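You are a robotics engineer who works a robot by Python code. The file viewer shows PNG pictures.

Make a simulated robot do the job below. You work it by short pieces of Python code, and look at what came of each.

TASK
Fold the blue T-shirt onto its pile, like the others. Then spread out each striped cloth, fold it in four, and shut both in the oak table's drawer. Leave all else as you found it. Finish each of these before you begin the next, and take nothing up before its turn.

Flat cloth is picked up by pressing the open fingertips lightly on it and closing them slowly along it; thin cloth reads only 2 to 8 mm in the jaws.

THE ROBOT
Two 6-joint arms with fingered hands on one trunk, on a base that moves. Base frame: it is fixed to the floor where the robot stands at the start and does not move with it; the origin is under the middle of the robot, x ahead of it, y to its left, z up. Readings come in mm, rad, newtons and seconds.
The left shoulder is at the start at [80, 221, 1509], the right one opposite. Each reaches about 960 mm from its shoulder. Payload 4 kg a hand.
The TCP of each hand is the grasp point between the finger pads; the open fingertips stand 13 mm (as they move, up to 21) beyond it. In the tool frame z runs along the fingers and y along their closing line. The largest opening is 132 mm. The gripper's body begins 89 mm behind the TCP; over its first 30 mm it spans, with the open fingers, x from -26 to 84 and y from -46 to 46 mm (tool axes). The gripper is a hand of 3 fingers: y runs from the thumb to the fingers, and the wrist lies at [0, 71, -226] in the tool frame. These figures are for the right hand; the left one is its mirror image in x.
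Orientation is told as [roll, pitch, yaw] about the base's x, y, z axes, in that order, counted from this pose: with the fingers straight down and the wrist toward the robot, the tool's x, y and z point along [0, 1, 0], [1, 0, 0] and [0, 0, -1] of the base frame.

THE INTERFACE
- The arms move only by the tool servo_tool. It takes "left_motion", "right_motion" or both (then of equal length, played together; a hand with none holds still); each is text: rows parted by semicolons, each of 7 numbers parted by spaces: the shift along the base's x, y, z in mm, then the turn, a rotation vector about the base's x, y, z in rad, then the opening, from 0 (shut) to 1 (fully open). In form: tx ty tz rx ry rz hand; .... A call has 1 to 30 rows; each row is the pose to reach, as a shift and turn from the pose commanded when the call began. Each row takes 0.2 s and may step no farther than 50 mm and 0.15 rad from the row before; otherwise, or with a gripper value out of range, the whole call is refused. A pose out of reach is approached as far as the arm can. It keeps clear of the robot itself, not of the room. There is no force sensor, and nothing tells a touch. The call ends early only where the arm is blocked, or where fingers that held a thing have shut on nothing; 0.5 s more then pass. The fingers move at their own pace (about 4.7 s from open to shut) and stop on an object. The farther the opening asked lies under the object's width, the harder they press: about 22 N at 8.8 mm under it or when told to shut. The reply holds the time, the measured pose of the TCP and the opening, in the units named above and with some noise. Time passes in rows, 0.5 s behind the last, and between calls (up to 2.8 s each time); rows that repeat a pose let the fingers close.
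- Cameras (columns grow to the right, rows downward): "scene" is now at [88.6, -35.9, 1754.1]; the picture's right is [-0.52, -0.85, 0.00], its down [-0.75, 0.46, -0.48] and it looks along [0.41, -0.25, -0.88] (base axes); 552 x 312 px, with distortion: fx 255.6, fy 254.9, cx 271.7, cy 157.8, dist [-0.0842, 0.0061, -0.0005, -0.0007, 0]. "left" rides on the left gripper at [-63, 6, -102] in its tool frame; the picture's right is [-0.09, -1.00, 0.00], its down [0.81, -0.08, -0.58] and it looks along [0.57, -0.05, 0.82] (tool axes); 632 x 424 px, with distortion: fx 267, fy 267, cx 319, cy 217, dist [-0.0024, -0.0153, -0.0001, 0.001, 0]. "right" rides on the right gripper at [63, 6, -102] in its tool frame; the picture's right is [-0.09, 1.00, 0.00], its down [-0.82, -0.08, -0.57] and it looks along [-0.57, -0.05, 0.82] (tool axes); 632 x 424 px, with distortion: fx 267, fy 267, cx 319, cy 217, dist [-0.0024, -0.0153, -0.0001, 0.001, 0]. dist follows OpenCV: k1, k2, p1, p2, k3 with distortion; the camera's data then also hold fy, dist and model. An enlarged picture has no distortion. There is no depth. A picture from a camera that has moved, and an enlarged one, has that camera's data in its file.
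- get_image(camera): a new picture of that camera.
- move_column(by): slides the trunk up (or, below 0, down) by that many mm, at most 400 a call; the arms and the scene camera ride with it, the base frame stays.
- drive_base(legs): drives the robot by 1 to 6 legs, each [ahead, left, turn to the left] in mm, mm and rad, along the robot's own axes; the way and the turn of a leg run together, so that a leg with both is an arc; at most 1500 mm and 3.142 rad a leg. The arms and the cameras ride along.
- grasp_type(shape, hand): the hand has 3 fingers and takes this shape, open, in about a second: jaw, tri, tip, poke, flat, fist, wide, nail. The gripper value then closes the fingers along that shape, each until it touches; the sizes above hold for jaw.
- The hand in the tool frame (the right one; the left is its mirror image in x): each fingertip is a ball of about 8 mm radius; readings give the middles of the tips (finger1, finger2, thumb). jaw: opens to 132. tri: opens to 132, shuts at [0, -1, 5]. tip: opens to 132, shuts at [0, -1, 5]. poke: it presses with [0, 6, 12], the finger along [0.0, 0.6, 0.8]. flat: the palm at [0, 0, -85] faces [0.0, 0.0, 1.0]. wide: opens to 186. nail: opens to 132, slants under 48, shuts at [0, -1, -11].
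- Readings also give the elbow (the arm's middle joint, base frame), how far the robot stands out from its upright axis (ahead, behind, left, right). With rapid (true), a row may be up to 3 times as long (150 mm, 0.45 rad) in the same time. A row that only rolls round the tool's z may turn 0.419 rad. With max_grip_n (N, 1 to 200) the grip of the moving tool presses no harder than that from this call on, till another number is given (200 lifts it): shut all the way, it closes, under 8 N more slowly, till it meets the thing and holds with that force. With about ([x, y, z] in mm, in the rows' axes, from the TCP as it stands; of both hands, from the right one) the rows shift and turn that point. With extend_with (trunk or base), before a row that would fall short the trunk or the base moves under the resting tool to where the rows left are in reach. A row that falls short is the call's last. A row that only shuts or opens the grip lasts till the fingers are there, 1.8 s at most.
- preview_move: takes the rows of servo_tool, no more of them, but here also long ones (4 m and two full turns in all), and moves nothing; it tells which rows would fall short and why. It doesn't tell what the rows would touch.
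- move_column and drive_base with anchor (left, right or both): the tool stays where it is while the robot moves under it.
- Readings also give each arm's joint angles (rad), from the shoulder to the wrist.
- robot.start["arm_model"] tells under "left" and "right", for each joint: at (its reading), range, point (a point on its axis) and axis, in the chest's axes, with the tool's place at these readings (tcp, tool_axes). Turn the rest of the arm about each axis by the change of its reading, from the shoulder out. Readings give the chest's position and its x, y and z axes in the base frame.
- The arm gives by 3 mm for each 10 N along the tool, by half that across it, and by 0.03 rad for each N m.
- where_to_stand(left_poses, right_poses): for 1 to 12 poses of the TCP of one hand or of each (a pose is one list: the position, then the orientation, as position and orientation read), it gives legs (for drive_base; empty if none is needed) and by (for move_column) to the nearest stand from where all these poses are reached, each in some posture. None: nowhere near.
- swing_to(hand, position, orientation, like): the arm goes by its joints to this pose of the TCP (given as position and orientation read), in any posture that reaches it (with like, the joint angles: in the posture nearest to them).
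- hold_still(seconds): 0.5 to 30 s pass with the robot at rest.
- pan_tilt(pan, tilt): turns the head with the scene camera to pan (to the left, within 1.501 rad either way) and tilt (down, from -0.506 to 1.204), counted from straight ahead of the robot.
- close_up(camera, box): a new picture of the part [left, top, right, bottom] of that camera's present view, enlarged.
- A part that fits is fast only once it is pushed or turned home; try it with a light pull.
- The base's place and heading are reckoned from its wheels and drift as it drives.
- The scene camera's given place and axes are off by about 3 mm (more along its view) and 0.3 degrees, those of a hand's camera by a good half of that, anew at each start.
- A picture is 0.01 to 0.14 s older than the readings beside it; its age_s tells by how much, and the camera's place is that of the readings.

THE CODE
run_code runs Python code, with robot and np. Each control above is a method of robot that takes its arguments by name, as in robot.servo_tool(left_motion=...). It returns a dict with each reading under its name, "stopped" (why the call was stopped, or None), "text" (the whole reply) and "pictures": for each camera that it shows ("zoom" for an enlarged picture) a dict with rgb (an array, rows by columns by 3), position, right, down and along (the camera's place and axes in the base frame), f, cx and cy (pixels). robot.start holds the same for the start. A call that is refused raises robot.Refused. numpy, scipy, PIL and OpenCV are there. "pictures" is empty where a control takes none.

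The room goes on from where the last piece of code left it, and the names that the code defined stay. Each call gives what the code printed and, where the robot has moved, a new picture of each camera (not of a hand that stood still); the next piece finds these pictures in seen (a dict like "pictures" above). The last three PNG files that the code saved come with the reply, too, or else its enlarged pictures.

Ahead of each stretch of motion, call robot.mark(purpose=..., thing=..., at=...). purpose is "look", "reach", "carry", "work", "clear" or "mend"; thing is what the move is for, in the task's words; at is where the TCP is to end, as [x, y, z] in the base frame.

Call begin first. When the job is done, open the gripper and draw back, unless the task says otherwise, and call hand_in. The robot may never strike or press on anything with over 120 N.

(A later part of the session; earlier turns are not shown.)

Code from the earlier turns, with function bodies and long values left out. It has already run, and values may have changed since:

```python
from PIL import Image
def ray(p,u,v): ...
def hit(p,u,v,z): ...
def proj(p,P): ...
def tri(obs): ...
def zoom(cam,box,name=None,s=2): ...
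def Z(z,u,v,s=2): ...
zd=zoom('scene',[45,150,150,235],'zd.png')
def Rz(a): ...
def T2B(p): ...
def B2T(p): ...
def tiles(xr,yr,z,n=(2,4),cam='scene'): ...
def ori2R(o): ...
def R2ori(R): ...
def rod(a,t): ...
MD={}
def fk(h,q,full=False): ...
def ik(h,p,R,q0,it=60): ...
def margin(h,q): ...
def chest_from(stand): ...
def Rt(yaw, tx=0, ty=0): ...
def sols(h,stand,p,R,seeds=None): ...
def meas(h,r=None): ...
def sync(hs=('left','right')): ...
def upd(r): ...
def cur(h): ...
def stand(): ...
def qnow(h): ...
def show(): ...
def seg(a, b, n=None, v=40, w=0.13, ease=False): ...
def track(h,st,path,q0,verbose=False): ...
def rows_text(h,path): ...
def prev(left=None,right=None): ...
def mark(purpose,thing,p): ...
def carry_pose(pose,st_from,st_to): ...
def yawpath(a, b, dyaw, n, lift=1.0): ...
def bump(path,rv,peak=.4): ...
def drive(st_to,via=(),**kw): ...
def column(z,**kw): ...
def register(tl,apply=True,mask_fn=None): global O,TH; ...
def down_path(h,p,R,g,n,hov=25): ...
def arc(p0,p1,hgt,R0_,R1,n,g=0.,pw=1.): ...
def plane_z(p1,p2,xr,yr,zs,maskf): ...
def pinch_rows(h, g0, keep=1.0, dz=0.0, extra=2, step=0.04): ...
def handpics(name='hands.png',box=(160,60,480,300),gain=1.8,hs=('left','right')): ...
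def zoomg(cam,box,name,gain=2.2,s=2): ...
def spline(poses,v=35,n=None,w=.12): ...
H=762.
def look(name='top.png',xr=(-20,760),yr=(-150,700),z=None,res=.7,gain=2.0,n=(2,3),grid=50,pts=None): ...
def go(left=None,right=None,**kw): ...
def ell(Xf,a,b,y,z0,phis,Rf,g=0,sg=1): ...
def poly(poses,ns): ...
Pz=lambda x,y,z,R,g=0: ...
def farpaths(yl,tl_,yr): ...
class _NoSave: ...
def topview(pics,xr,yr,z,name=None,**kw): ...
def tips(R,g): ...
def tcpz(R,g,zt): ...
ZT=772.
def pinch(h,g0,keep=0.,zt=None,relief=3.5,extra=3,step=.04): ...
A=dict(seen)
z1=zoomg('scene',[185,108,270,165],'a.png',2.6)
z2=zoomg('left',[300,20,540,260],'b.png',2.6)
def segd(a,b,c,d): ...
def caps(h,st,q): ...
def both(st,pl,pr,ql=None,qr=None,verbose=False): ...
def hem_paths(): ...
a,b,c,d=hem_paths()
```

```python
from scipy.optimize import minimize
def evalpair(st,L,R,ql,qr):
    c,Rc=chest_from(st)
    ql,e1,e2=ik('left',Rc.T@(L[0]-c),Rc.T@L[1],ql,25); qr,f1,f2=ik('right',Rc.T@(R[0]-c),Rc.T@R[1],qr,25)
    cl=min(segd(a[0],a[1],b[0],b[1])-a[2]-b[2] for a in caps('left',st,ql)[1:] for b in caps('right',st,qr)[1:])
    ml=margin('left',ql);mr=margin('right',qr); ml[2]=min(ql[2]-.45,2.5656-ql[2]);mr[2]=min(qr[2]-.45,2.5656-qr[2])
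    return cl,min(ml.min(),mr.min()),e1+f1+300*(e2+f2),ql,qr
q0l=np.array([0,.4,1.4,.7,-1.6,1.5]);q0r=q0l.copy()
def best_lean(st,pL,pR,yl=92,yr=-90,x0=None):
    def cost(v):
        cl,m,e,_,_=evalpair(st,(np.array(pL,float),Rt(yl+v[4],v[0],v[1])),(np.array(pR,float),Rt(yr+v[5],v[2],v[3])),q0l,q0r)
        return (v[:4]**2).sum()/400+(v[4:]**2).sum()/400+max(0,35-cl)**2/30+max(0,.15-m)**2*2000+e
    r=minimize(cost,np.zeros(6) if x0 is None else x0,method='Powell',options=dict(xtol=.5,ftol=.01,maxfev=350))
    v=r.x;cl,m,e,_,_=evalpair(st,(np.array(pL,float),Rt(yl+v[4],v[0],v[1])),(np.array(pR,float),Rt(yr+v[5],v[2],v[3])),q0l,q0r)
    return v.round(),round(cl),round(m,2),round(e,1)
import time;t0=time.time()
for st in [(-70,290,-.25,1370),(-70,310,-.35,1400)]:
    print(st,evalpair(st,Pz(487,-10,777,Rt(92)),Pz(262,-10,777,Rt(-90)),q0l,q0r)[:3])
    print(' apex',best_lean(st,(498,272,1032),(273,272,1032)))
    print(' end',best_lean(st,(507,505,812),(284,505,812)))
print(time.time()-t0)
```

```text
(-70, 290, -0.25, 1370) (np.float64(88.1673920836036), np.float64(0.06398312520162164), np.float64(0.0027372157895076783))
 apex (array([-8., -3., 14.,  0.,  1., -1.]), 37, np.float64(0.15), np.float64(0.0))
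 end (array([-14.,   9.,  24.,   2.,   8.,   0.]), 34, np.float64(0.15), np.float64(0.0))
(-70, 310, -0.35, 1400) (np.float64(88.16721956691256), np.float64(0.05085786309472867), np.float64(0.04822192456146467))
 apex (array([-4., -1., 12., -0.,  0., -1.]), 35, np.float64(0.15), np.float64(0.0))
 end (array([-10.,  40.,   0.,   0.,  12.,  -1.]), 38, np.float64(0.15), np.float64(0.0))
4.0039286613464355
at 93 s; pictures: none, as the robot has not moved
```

```python
mark('reach','blue T-shirt',(487,-10,830))
column(1360); drive((-70,290,-.25,1360))
pl=spline([cur('left'),Pz(450,180,930,Rt(110,0,-3),.4),Pz(483,10,860,Rt(95),.4),Pz(485,-10,825,Rt(92),.4)],v=42)
pr=spline([cur('right'),Pz(268,-20,870,Rt(-100,0,-3),.4),Pz(262,-10,825,Rt(-90),.4)],n=len(pl))
both(stand(),pl,pr,qnow('left'),qnow('right'))
def safe_go(pl=None,pr=None,**kw):
    P={h:list(p) for h,p in(('left',pl),('right',pr)) if p is not None}
    n=max(len(p) for p in P.values())
    for h in P: P[h]+= [P[h][-1]]*(n-len(P[h]))
    ii=np.unique(np.linspace(0,n-1,min(n,30)).round().astype(int))
    t=robot.preview_move(**{h+'_motion':rows_text(h,[P[h][i] for i in ii]) for h in P})['text']
    if 'short' in t or 'every row' not in t: print('NOT RUN:',t[:900]); return None
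    return go(pl,pr,**kw)
safe_go(pl,pr);show()
tl=tiles((-50,760),(-700,720),H,(3,4)); register(tl,False)
_=topview(tl,(100,660),(-150,700),H+4,'top.png',res=.7,gain=2,grid=50)
```

```text
legs [[1.963, -0.813, -0.25]]
   left err 0.0 margin [1.33 0.96 0.12 2.35 0.47 0.38] |q6|min 1.09 dq 0.21 elbow z 983 elbow |y| behind None
   right err 34.8 margin [1.5  1.06 0.26 2.03 0.   1.03] |q6|min 1.82 dq 0.07 elbow z 983 elbow |y| behind None
   clear 78 at 11 of 12
NOT RUN: right hand would fall short: row 9, 10, 11, 12 (row 9: joint 5 at its end (1 is at the shoulder); short by 13.0 mm and 0.07 rad; the last pose is in reach with the trunk moved by 50.0 mm; with extend_with the robot looks for a place from which the rows are in reach)
left fingertips at the last pose, as now bent (base frame): [[1143.0, -181.0, 820.0], [1120.0, -174.0, 820.0], [1109.0, -244.0, 821.0]]
right fingertips at the last pose, as now bent (base frame): [[911.0, -167.0, 820.0], [888.0, -159.0, 820.0], [924.0, -99.0, 821.0]]
left meas [374.4 407.7 959.1] cmd [374.4 407.7 959.1] z [ 0.17 -0.04 -0.98] yaw 133 w 52.9 q [ 0.18 -0.27  2.52  0.47 -1.51  2.52] tips [[-12.1, 33.3, 5.1], [12.5, 34.4, 5.3], [0.4, -36.3, 3.6]]
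right meas [301.5 -84.7 959.7] cmd [301.5 -84.7 959.7] z [ 0.25 -0.06 -0.97] yaw -133 w 52.5 q [ 0.38 -0.07  2.32  0.81 -1.78  2.  ] tips [[11.8, 34.4, 4.5], [-12.2, 33.9, 4.5], [-0.7, -35.6, 3.9]]
stand [ -69.79  289.57   -0.25 1359.6 ] t 96.2
reg [4.7855, -2.7682, -0.0001] 162 12 45 med [np.float64(0.2), np.float64(-2.7), np.float64(0.3)] 0.26
at 96 s; pictures: scene, right, left, top.png
```

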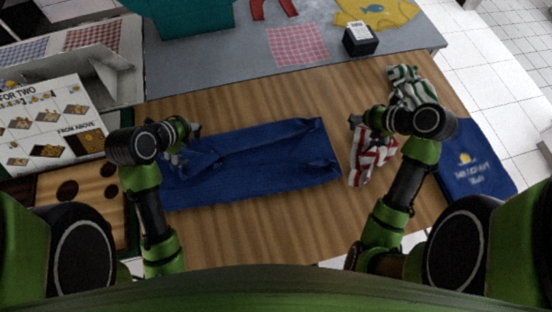

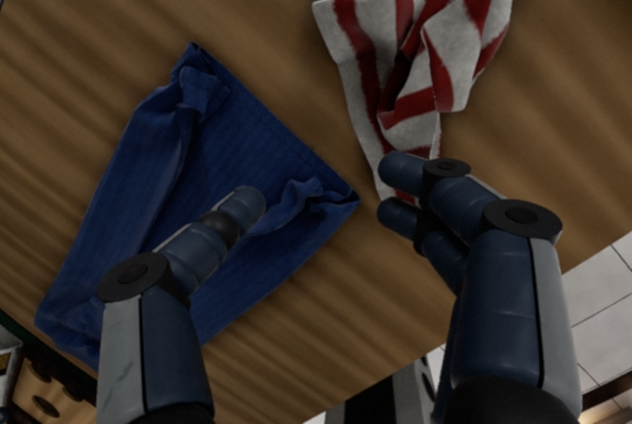

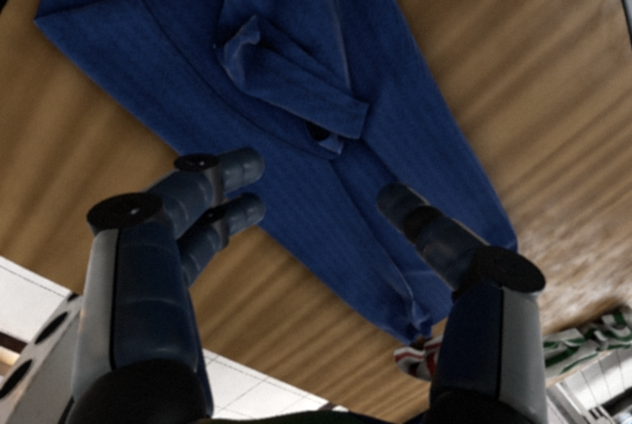

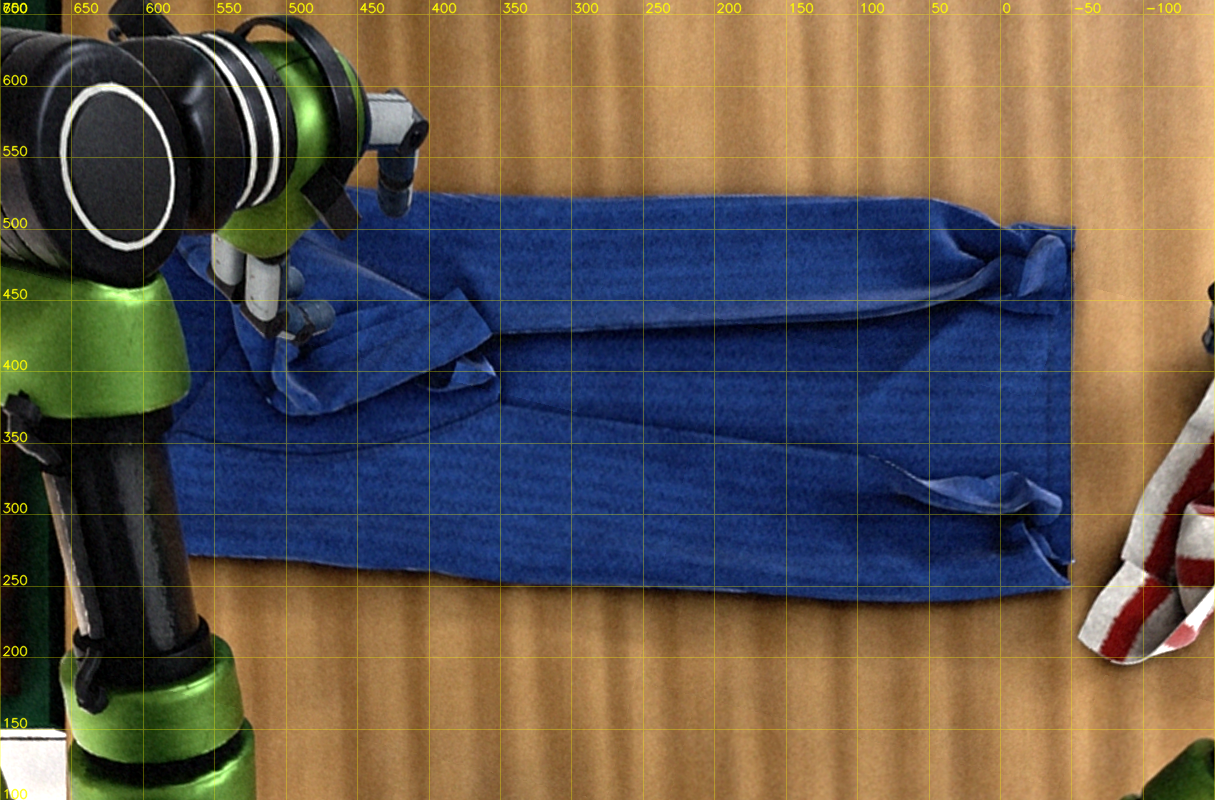

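```python
A=dict(seen)
z1=zoom('right',[130,20,400,260])
a=topview([A['right'],z1],(200,560),(-120,120),H+5,'hand.png',res=.35,grid=20,gain=2.4)
RL=Rt(92);RR=Rt(-102)
gl=np.array([484,-12,tcpz(RL,.4,ZT)]);gr=np.array([272,-12,tcpz(RR,.4,ZT)])
pl=spline([cur('left'),Pz(450,180,930,Rt(110,0,-3),.4),Pz(482,10,850,Rt(95),.4),(gl+[0,0,28],RL,.4),(gl,RL,.4)],v=42)
pr=spline([cur('right'),Pz(280,-30,890,Rt(-112,0,-10),.4),(gr+[0,0,28],Rt(-103,0,-3),.4),(gr,RR,.4)],n=len(pl))
both(stand(),pl,pr,qnow('left'),qnow('right'))
```

```text
left err 0.0 margin [1.32 0.97 0.12 2.29 0.47 0.38] |q6|min 0.94 dq 0.22 elbow z 983 elbow |y| behind None
   right err 0.0 margin [1.5  0.99 0.26 2.03 0.12 1.04] |q6|min 1.8 dq 0.07 elbow z 983 elbow |y| behind None
   clear 80 at 12 of 13
at 96 s; pictures: hand.png
```

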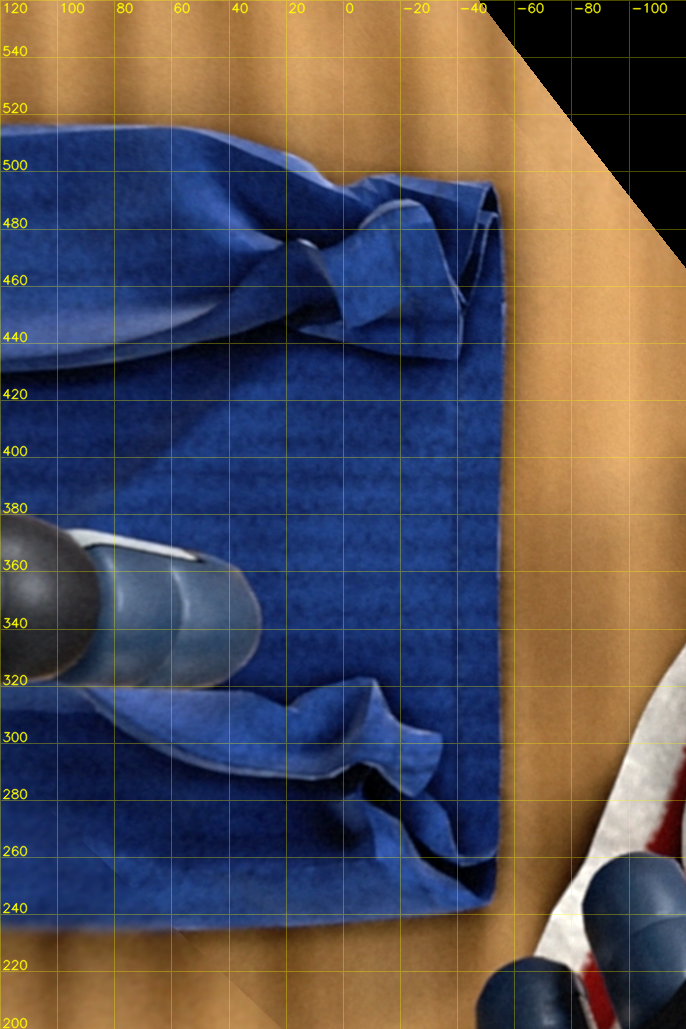

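```python
RL=Rt(92,2.5,0);RR=Rt(-102,1.5,0)
gl=np.array([477,-16,tcpz(RL,.36,ZT-1.5)]);gr=np.array([272,-17,tcpz(RR,.36,ZT-1.5)])
pl=spline([cur('left'),Pz(450,180,930,Rt(110,0,-3),.36),Pz(476,5,850,Rt(95),.36),(gl+[0,0,28],RL,.36),(gl+[0,0,8],RL,.36)],v=42)+[(gl+[0,0,4],RL,.36),(gl,RL,.36)]
pr=spline([cur('right'),Pz(280,-30,890,Rt(-112,0,-10),.36),(gr+[0,0,28],Rt(-103,0,-3),.36),(gr+[0,0,8],RR,.36)],n=len(pl)-2)+[(gr+[0,0,4],RR,.36),(gr,RR,.36)]
mark('reach','blue T-shirt',gl);safe_go(pl,pr);show()
```

```text
left meas [477.  -17.9 778.6] cmd [477. -16. 776.] z [ 0.    0.04 -1.  ] yaw 92 w 47.7 q [-0.57  0.7   0.73  0.51 -0.95  2.22] tips [[-12.0, 31.8, 4.9], [12.1, 31.3, 6.3], [-0.3, -32.5, 3.8]]
right meas [271.7 -17.6 777.3] cmd [272.  -17.  776.2] z [ 0.    0.03 -1.  ] yaw -102 w 47.7 q [ 0.21 -0.12  1.85  0.73 -1.86  1.5 ] tips [[11.3, 31.1, 5.0], [-12.5, 32.1, 6.2], [0.0, -32.8, 4.7]]
stand [ -69.5   288.51   -0.25 1359.8 ] t 99.6
at 100 s; pictures: scene, right, left
```

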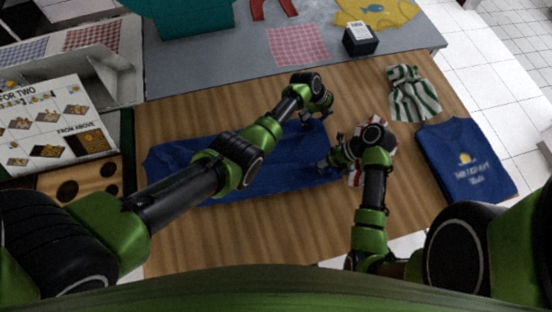

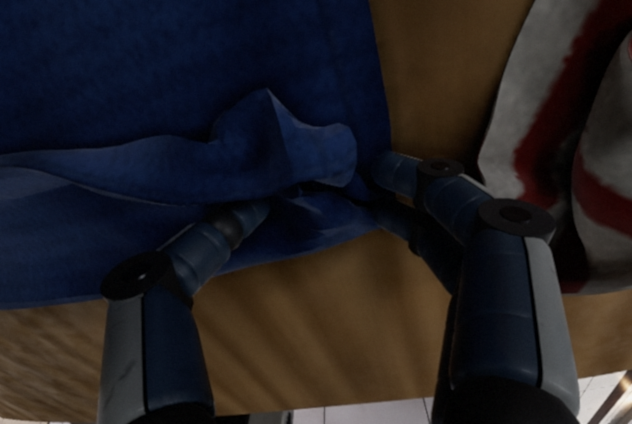

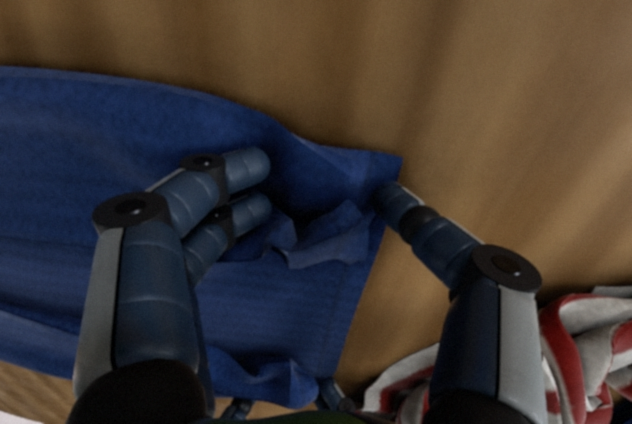

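```python
mark('work','blue T-shirt',gl)
go(pinch('left',.36,-.7),pinch('right',.36,.7),max_grip_n=18);show();handpics(box=(220,100,420,270),gain=2.5)
```

```text
left meas [476.1  -0.8 778.9] cmd [476.5  -0.8 778.5] z [ 0.    0.04 -1.  ] yaw 92 w 10.0 q [-0.55  0.64  0.84  0.5  -1.01  2.23] tips [[-12.0, 10.0, 3.6], [11.8, 9.3, 4.3], [-0.5, -9.2, 0.7]]
right meas [274.6  -1.9 779.4] cmd [275.2  -2.1 779.1] z [ 0.    0.03 -1.  ] yaw -102 w 8.9 q [ 0.16 -0.13  1.87  0.74 -1.83  1.54] tips [[12.0, 9.5, 4.5], [-11.8, 8.7, 4.0], [-0.3, -7.7, 1.1]]
stand [ -68.66  287.97   -0.25 1359.6 ] t 103.4
at 103 s; pictures: scene, right, left, hands.png
```

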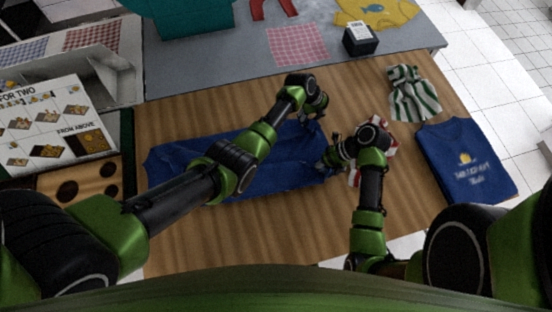

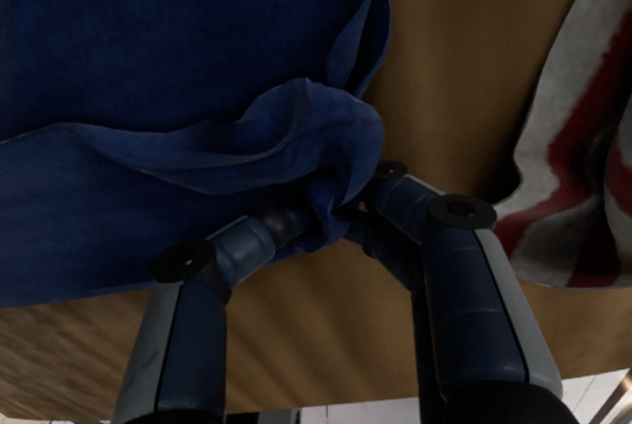

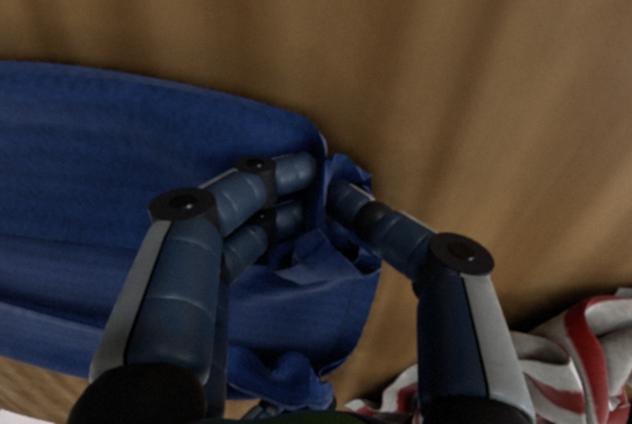

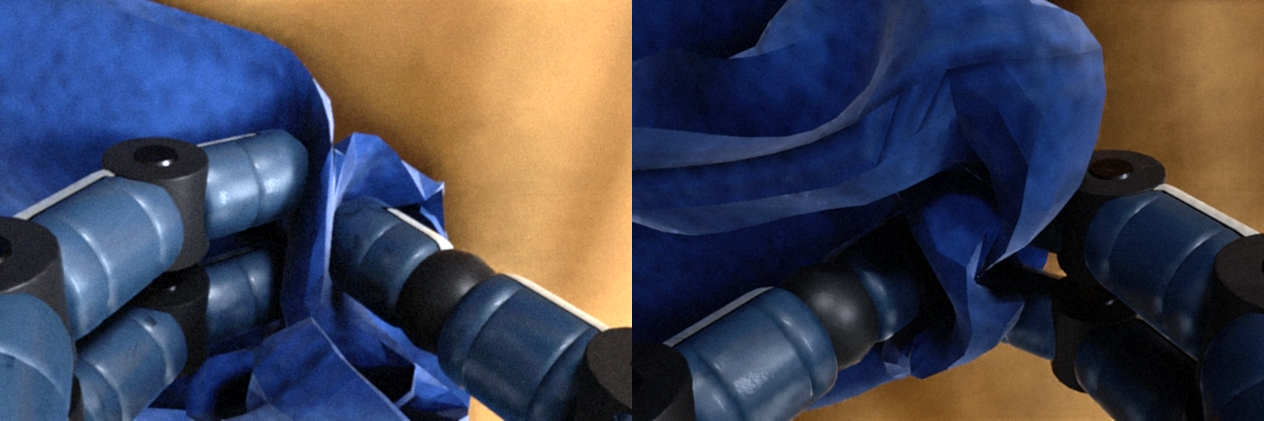

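```python
up_l=spline([cur('left'),Pz(479,12,805,Rt(92,1,0)),Pz(484,120,905,Rt(92,-3,-3)),Pz(490,235,1012,Rt(92,-7,-4)),Pz(492,275,1028,Rt(92,-8,-4))],n=14)
up_r=spline([cur('right'),Pz(276,12,805,Rt(-102,2,-1)),Pz(281,120,905,Rt(-98,8,-5)),Pz(287,235,1012,Rt(-94,14,-4)),Pz(289,275,1028,Rt(-92,15,-3))],n=14)
dn_l=spline([up_l[-1],Pz(494,315,1000,Rt(93,-9,-2)),Pz(499,410,903,Rt(96,-12,3)),Pz(503,495,818,Rt(98,-15,8))],n=13)
dn_r=spline([up_r[-1],Pz(291,315,1000,Rt(-92,17,-2)),Pz(296,410,903,Rt(-90,21,0)),Pz(300,495,818,Rt(-90,25,0))],n=13)
both(stand(),up_l+dn_l,up_r+dn_r,qnow('left'),qnow('right'));prev(up_l+dn_l,up_r+dn_r)
```

```text
left err 0.0 margin [1.33 1.37 0.53 1.89 0.12 0.69] |q6|min 1.09 dq 0.14 elbow z 1001 elbow |y| behind None
   right err 0.0 margin [0.94 1.   0.23 1.88 0.13 0.6 ] |q6|min 1.02 dq 0.09 elbow z 983 elbow |y| behind None
   clear 9 at 19 of 27
every row is in reach
left fingertips at the last pose, as now bent (base frame): [[1327.0, 263.0, 810.0], [1304.0, 268.0, 814.0], [1312.0, 248.0, 820.0]]
right fingertips at the last pose, as now bent (base frame): [[1133.0, 318.0, 811.0], [1111.0, 327.0, 812.0], [1127.0, 335.0, 820.0]]
at 103 s; pictures: scene
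```

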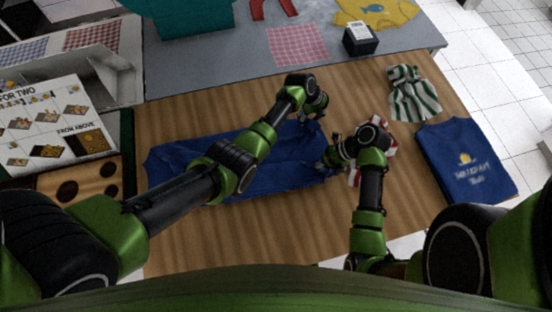

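```python
up_l=spline([cur('left'),Pz(479,12,805,Rt(92,1,0)),Pz(484,120,905,Rt(92,-4,-3)),Pz(490,235,1012,Rt(92,-10,-4)),Pz(492,275,1028,Rt(92,-12,-4))],n=14)
up_r=spline([cur('right'),Pz(276,12,805,Rt(-102,2,-1)),Pz(281,120,905,Rt(-98,9,-5)),Pz(287,235,1012,Rt(-94,17,-4)),Pz(289,275,1028,Rt(-92,19,-3))],n=14)
dn_l=spline([up_l[-1],Pz(494,315,1000,Rt(93,-14,-2)),Pz(499,410,903,Rt(96,-18,3)),Pz(503,495,818,Rt(98,-20,8))],n=13)
dn_r=spline([up_r[-1],Pz(291,315,1000,Rt(-92,23,-3)),Pz(296,410,903,Rt(-90,28,-3)),Pz(300,495,818,Rt(-90,29,-2))],n=13)
both(stand(),up_l+dn_l,up_r+dn_r,qnow('left'),qnow('right'))
mark('work','blue T-shirt',dn_l[-1][0]);safe_go(up_l,up_r);show();_=zoomg('scene',[130,60,370,220],'a.png')
```

```text
left err 0.0 margin [1.3  1.36 0.53 1.79 0.11 0.7 ] |q6|min 1.09 dq 0.15 elbow z 1001 elbow |y| behind None
   right err 0.0 margin [0.95 1.   0.23 1.8  0.13 0.62] |q6|min 0.97 dq 0.09 elbow z 983 elbow |y| behind None
   clear 18 at 20 of 27
left meas [ 491.4  274.5 1028.6] cmd [ 492.  275. 1028.] z [ 0.07 -0.21 -0.98] yaw 92 w 9.6 q [ 0.02  0.32  2.05  0.89 -1.84  2.3 ] tips [[-12.0, 10.0, 3.6], [12.4, 9.7, 3.4], [-0.5, -9.2, 0.7]]
right meas [ 288.5  275.5 1027.8] cmd [ 289.  275. 1028.] z [ 0.05  0.33 -0.94] yaw -92 w 8.9 q [-0.49  0.09  2.31  0.99 -1.78  2.38] tips [[11.7, 9.4, 3.2], [-12.2, 7.4, 2.9], [-0.3, -7.7, 1.1]]
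stand [ -68.31  289.6    -0.25 1359.6 ] t 107.5
at 108 s; pictures: scene, right, left, a.png
```

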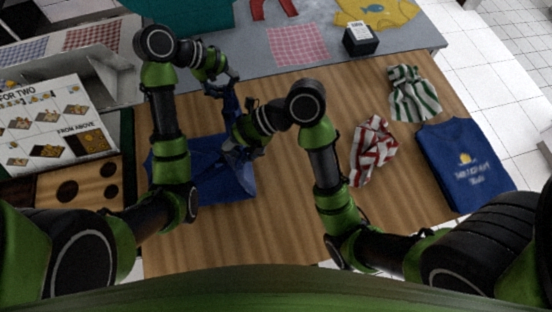

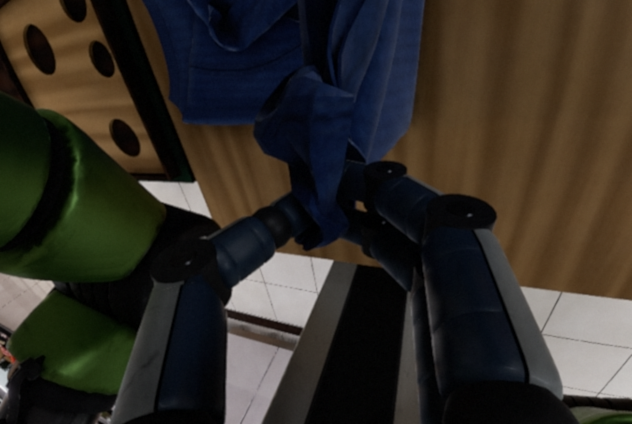

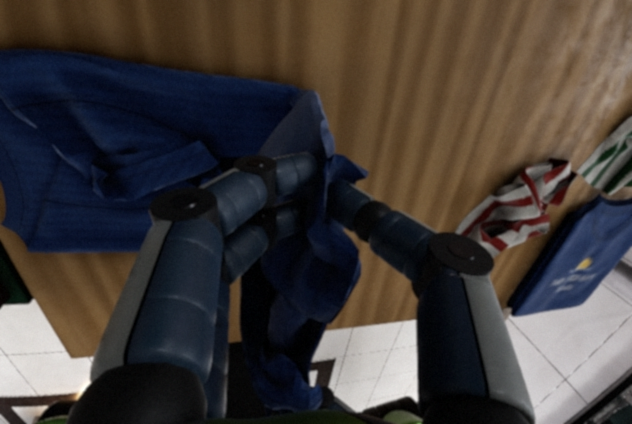

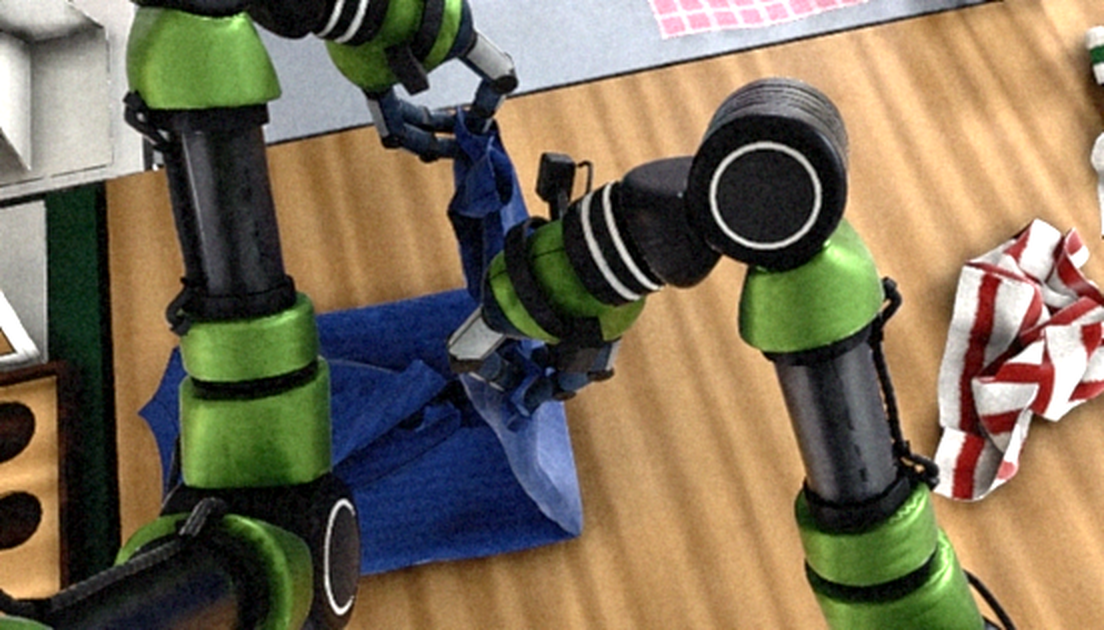

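```python
mark('work','blue T-shirt',dn_l[-1][0]);safe_go(dn_l,dn_r);show();t=look(xr=(150,650),yr=(150,700),res=.5)
```

```text
left meas [501.8 495.3 818.6] cmd [503. 495. 818.] z [-0.13 -0.34 -0.93] yaw 100 w 9.6 q [ 0.57  0.27  1.4   1.04 -1.9   1.71] tips [[-12.4, 9.4, 4.2], [12.4, 9.7, 3.4], [-0.5, -9.2, 0.7]]
right meas [299.6 495.5 818.1] cmd [300. 495. 818.] z [ 0.04  0.48 -0.88] yaw -89 w 8.9 q [-0.92  0.13  1.52  1.05 -0.96  1.91] tips [[11.9, 7.3, 2.7], [-12.2, 7.4, 2.9], [-0.3, -7.7, 1.1]]
stand [ -68.39  290.95   -0.25 1359.6 ] t 110.8
at 111 s; pictures: scene, right, left, top.png
```

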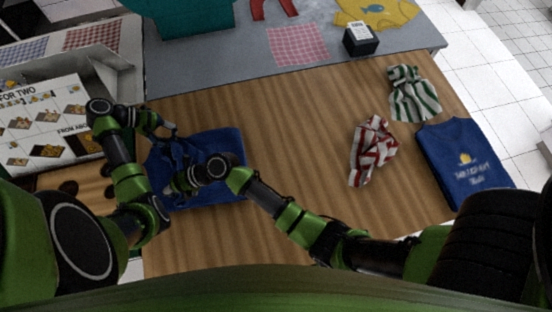

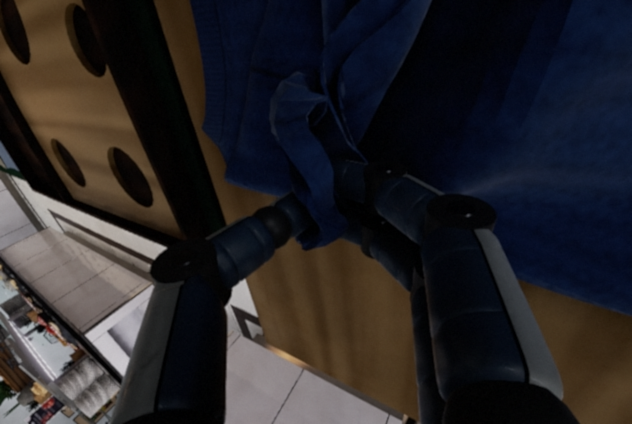

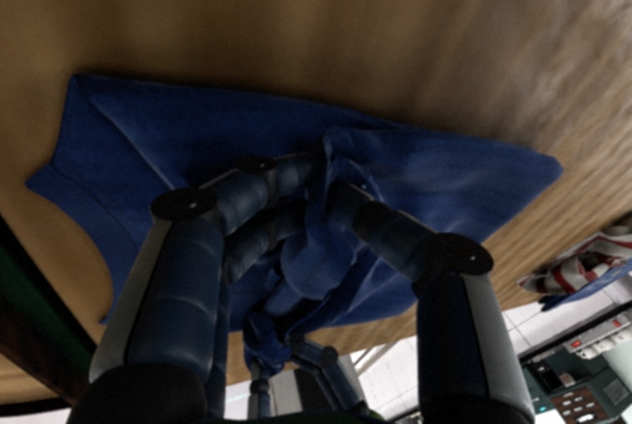

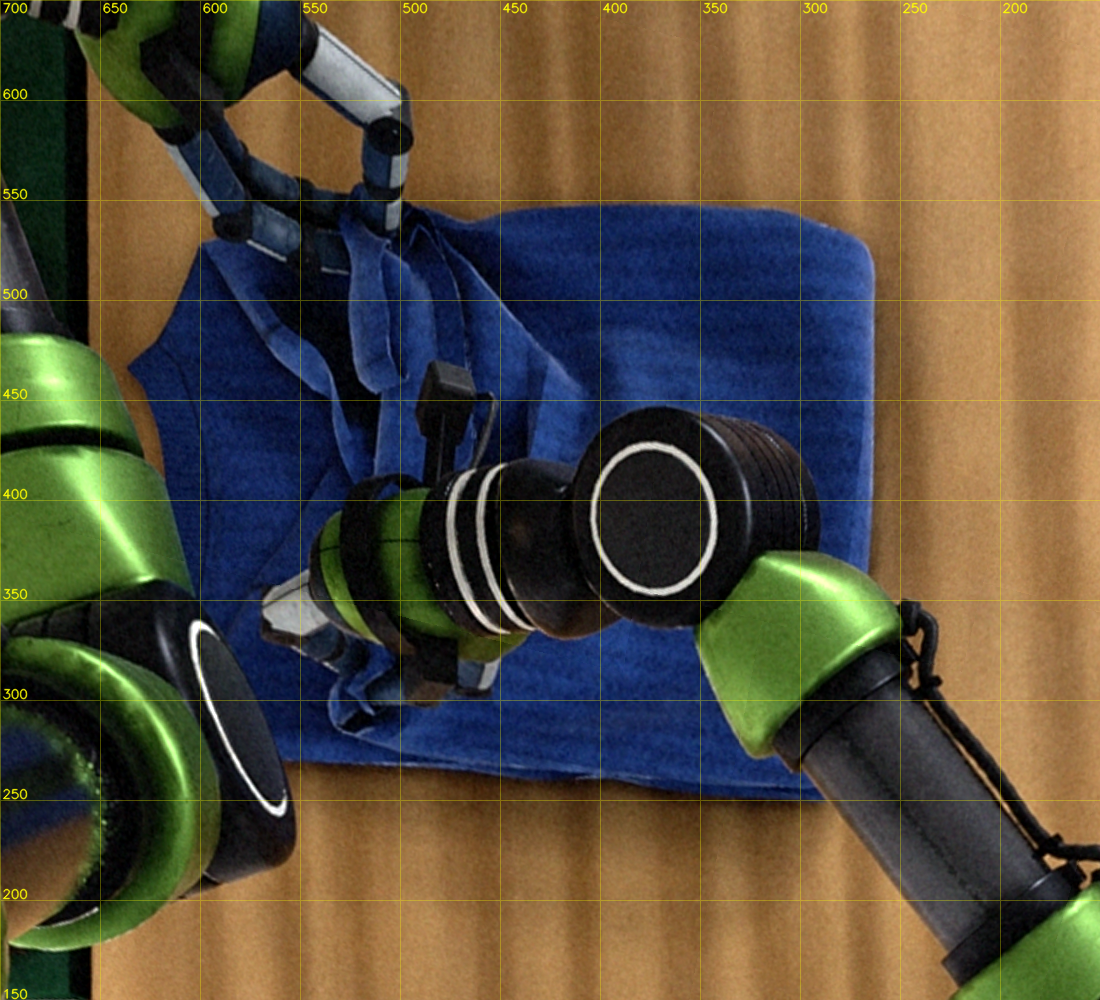

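```python
pl=seg(cur('left'),Pz(500,552,803,Rt(98,-20,8)),4);pr=seg(cur('right'),Pz(297,552,803,Rt(-90,31,-2)),4)
both(stand(),pl,pr,qnow('left'),qnow('right'))
mark('work','blue T-shirt',pl[-1][0]);safe_go(pl,pr);show();t=look(xr=(150,650),yr=(150,700),res=.5)
```

```text
left err 0.0 margin [1.19 1.44 1.21 1.83 0.06 1.33] |q6|min 1.91 dq 0.03 elbow z 1012 elbow |y| behind None
   right err 0.0 margin [0.86 1.31 1.1  1.73 1.07 1.12] |q6|min 0.84 dq 0.05 elbow z 995 elbow |y| behind None
   clear 37 at 2 of 4
left meas [499.2 552.  803.4] cmd [500. 552. 803.] z [-0.13 -0.34 -0.93] yaw 100 w 9.6 q [ 0.68  0.33  1.28  1.01 -1.96  1.58] tips [[-12.4, 9.4, 4.2], [12.4, 9.7, 3.4], [-0.5, -9.2, 0.7]]
right meas [296.5 552.5 802.8] cmd [297. 552. 803.] z [ 0.04  0.51 -0.86] yaw -90 w 8.9 q [-1.01  0.23  1.34  1.12 -0.83  1.84] tips [[11.9, 7.3, 2.7], [-12.2, 7.4, 2.9], [-0.3, -7.7, 1.1]]
stand [ -68.19  291.56   -0.25 1359.6 ] t 112.2
at 112 s; pictures: scene, right, left, top.png
```

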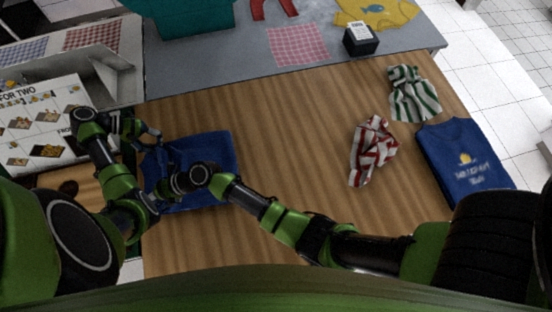

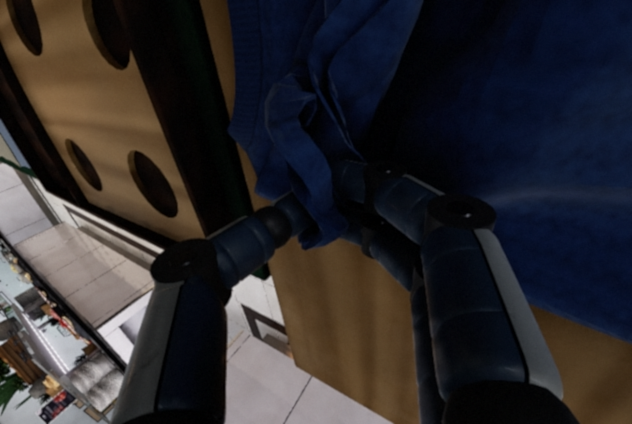

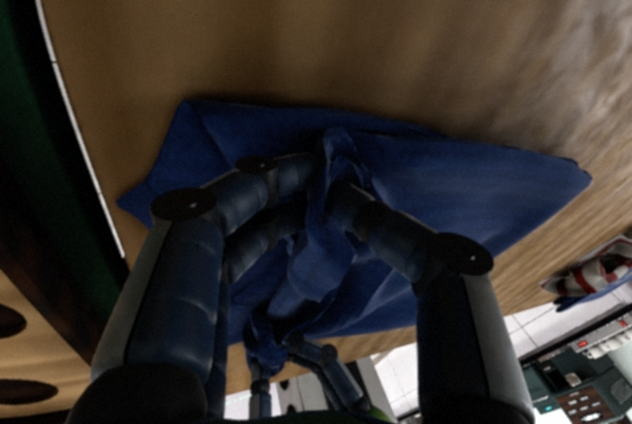

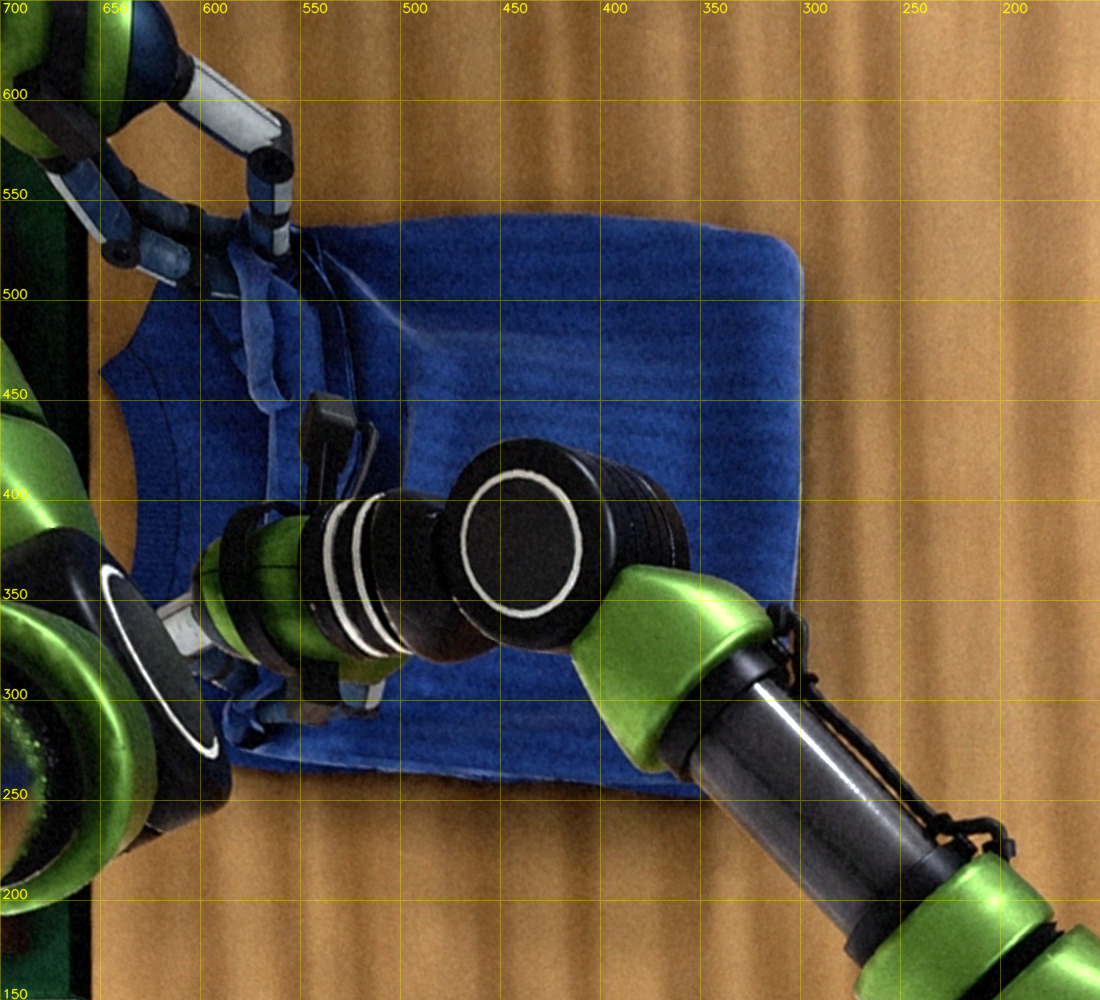

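```python
a=cur('left');b=cur('right');pl=[];pr=[]
for i in range(1,7):
    pl.append(Pz(500,552+3*i,803+i,Rt(98,-20+1.2*i,8-.5*i),.05*i)); pr.append(Pz(297,552+2.5*i,803+1.5*i,Rt(-90,31+.5*i,-2),.05*i))
pl+=spline([pl[-1],Pz(500,575,835,Rt(98,-10,3),.36),Pz(500,535,875,Rt(96,-8,0),.38),Pz(500,420,880,Rt(94,0,0),.4),Pz(500,325,850,Rt(92,10,0),.4)],n=12)
pr+=spline([pr[-1],Pz(295,570,840,Rt(-90,35,-3),.36),Pz(290,520,878,Rt(-90,33,-4),.38),Pz(285,405,880,Rt(-90,26,-3),.4),Pz(282,325,850,Rt(-90,17,0),.4)],n=12)
both(stand(),pl,pr,qnow('left'),qnow('right'))
mark('clear','blue T-shirt',pl[-1][0]);safe_go(pl,pr);show();t=look(xr=(150,650),yr=(150,700),res=.5)
```

```text
left err 0.0 margin [1.19 1.34 0.75 1.87 0.01 0.98] |q6|min 1.71 dq 0.11 elbow z 998 elbow |y| behind None
   right err 0.0 margin [0.85 1.09 0.64 1.65 0.58 0.95] |q6|min 0.82 dq 0.11 elbow z 984 elbow |y| behind None
   clear -5 at 8 of 18
left meas [499.  324.9 850.7] cmd [500. 325. 850.] z [ 0.    0.17 -0.99] yaw 92 w 51.4 q [-0.04  0.22  1.71  0.5  -1.72  2.02] tips [[-11.8, 33.7, 4.5], [12.0, 33.7, 5.1], [0.2, -34.9, 4.7]]
right meas [281.  325.2 850.2] cmd [282. 325. 850.] z [ 0.    0.29 -0.96] yaw -90 w 52.2 q [-0.64 -0.06  1.93  0.9  -1.42  2.03] tips [[11.9, 33.7, 4.6], [-11.7, 34.1, 4.5], [-0.3, -33.6, 3.9]]
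stand [ -68.65  290.22   -0.25 1359.6 ] t 116.7
at 117 s; pictures: scene, right, left, top.png
```

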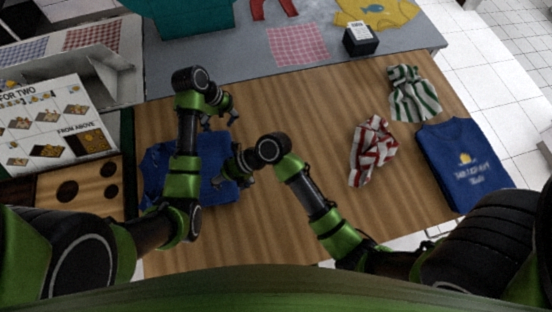

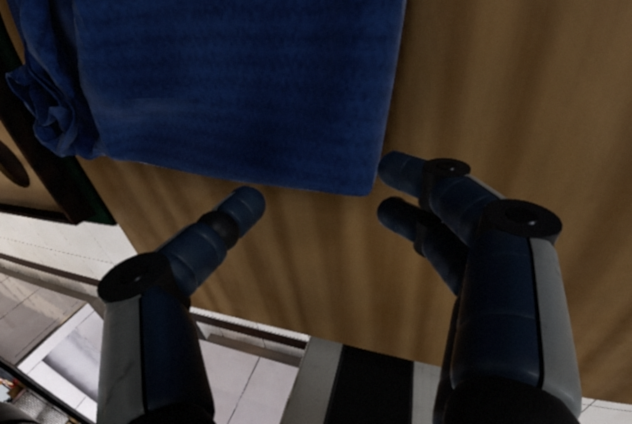

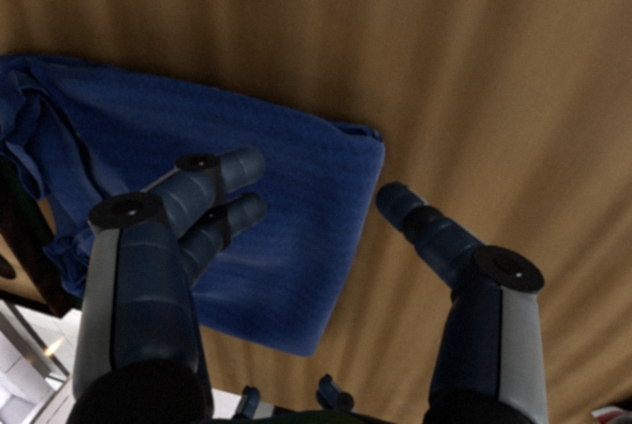

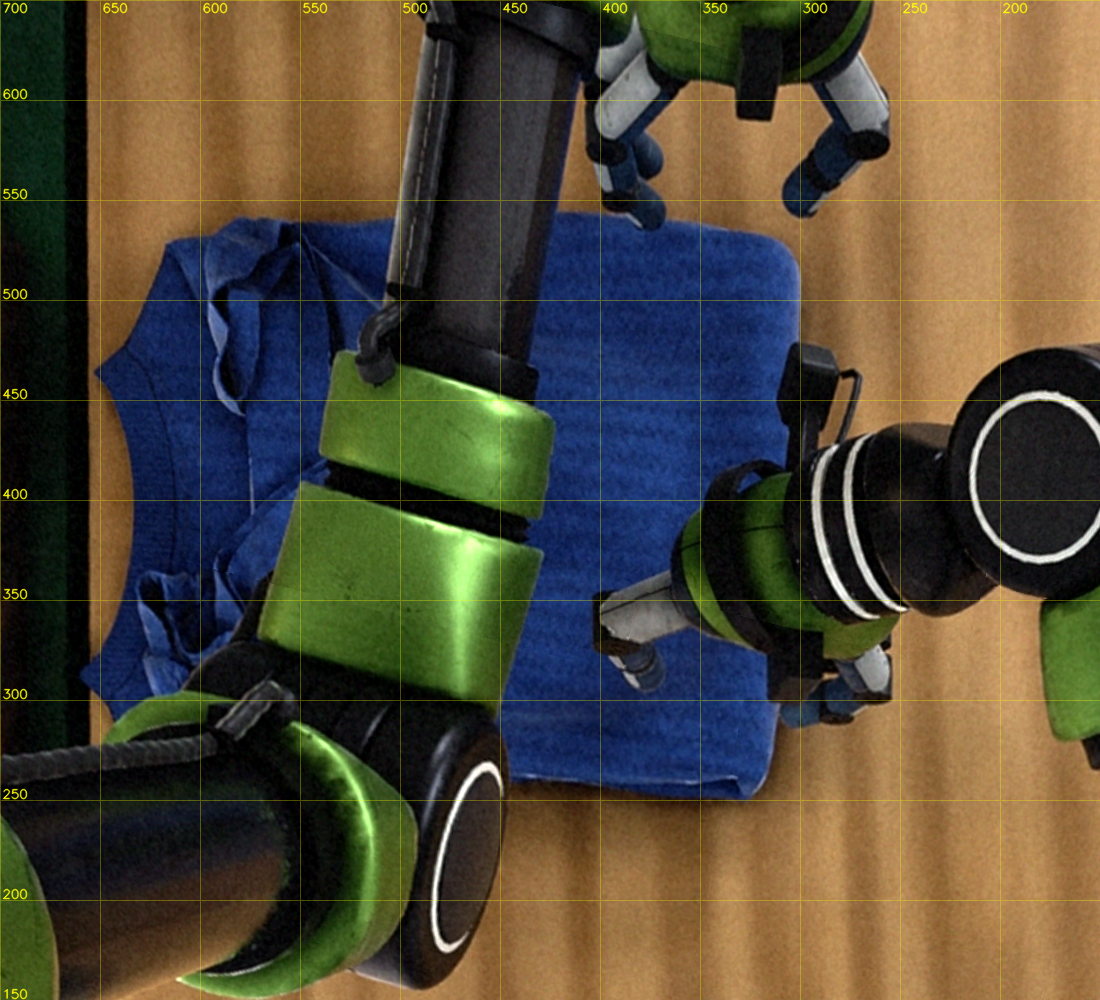

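```python
A=dict(seen)
X,e=tri([(A['right'],369,194),(A['left'],310,355)]);print(B2T(X),e)
a=topview([A['left']],(220,580),(240,420),775,res=.5,grid=20,gain=2.2);b=topview([A['right']],(220,580),(240,420),775,res=.5,grid=20,gain=2.2)
Image.fromarray(np.hstack([a,b])).save('hand.png')
# lay-down check
for st in [(-430,-470,0.,1540),(-430,-500,.15,1540),(-400,-560,.3,1520),(-380,-600,.45,1540)]:
    print(st)
    for yl,yr in [(175,-5),(165,-15)]:
        L0_=Pz(385,-385,1130,Rt(yl,0,-30));R0__=Pz(385,-602,1130,Rt(yr,0,-35))
        L1=Pz(50,-385,825,Rt(yl,0,-35));R1=Pz(50,-602,825,Rt(yr,0,-45))
        both(st,[L0_]+seg(L0_,L1,12),[R0__]+seg(R0__,R1,12))
```

```text
[248.07 312.48 785.6 ] [np.float64(0.5539833899669085), np.float64(0.5539833899667377)]
(-430, -470, 0.0, 1540)
   left err 0.0 margin [1.32 0.97 1.08 0.93 1.4  0.1 ] |q6|min 0.34 dq 0.27 elbow z 1163 elbow |y| behind None
   right err 0.0 margin [1.6  1.01 0.7  2.79 0.19 2.68] |q6|min 1.19 dq 0.2 elbow z 1164 elbow |y| behind None
   clear 81 at 7 of 13
left no start
(-430, -500, 0.15, 1540)
   left err 0.0 margin [1.3  1.02 1.02 0.77 1.48 0.06] |q6|min 0.26 dq 0.34 elbow z 1163 elbow |y| behind None
   right err 0.0 margin [1.66 0.94 0.95 2.79 0.12 2.59] |q6|min 1.19 dq 0.14 elbow z 1164 elbow |y| behind None
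   clear 81 at 6 of 13
   left err 742.4 margin [0.91 1.1  1.03 1.17 1.39 0.  ] |q6|min 0.2 dq 0.4 elbow z 1164 elbow |y| behind None
   right err 0.0 margin [1.7  0.93 0.97 2.68 0.14 2.54] |q6|min 1.14 dq 0.14 elbow z 1164 elbow |y| behind None
   clear -18 at 12 of 13
(-400, -560, 0.3, 1520)
left no start
   left err 74.6 margin [1.4  0.95 1.08 0.   1.41 0.19] |q6|min 0.05 dq 1.91 elbow z 1143 elbow |y| behind None
right no start
(-380, -600, 0.45, 1540)
left no start
   left err 0.0 margin [1.42 1.01 0.95 0.41 1.48 0.36] |q6|min 0.17 dq 0.5 elbow z 1163 elbow |y| behind None
right no start
at 117 s; pictures: hand.png
```

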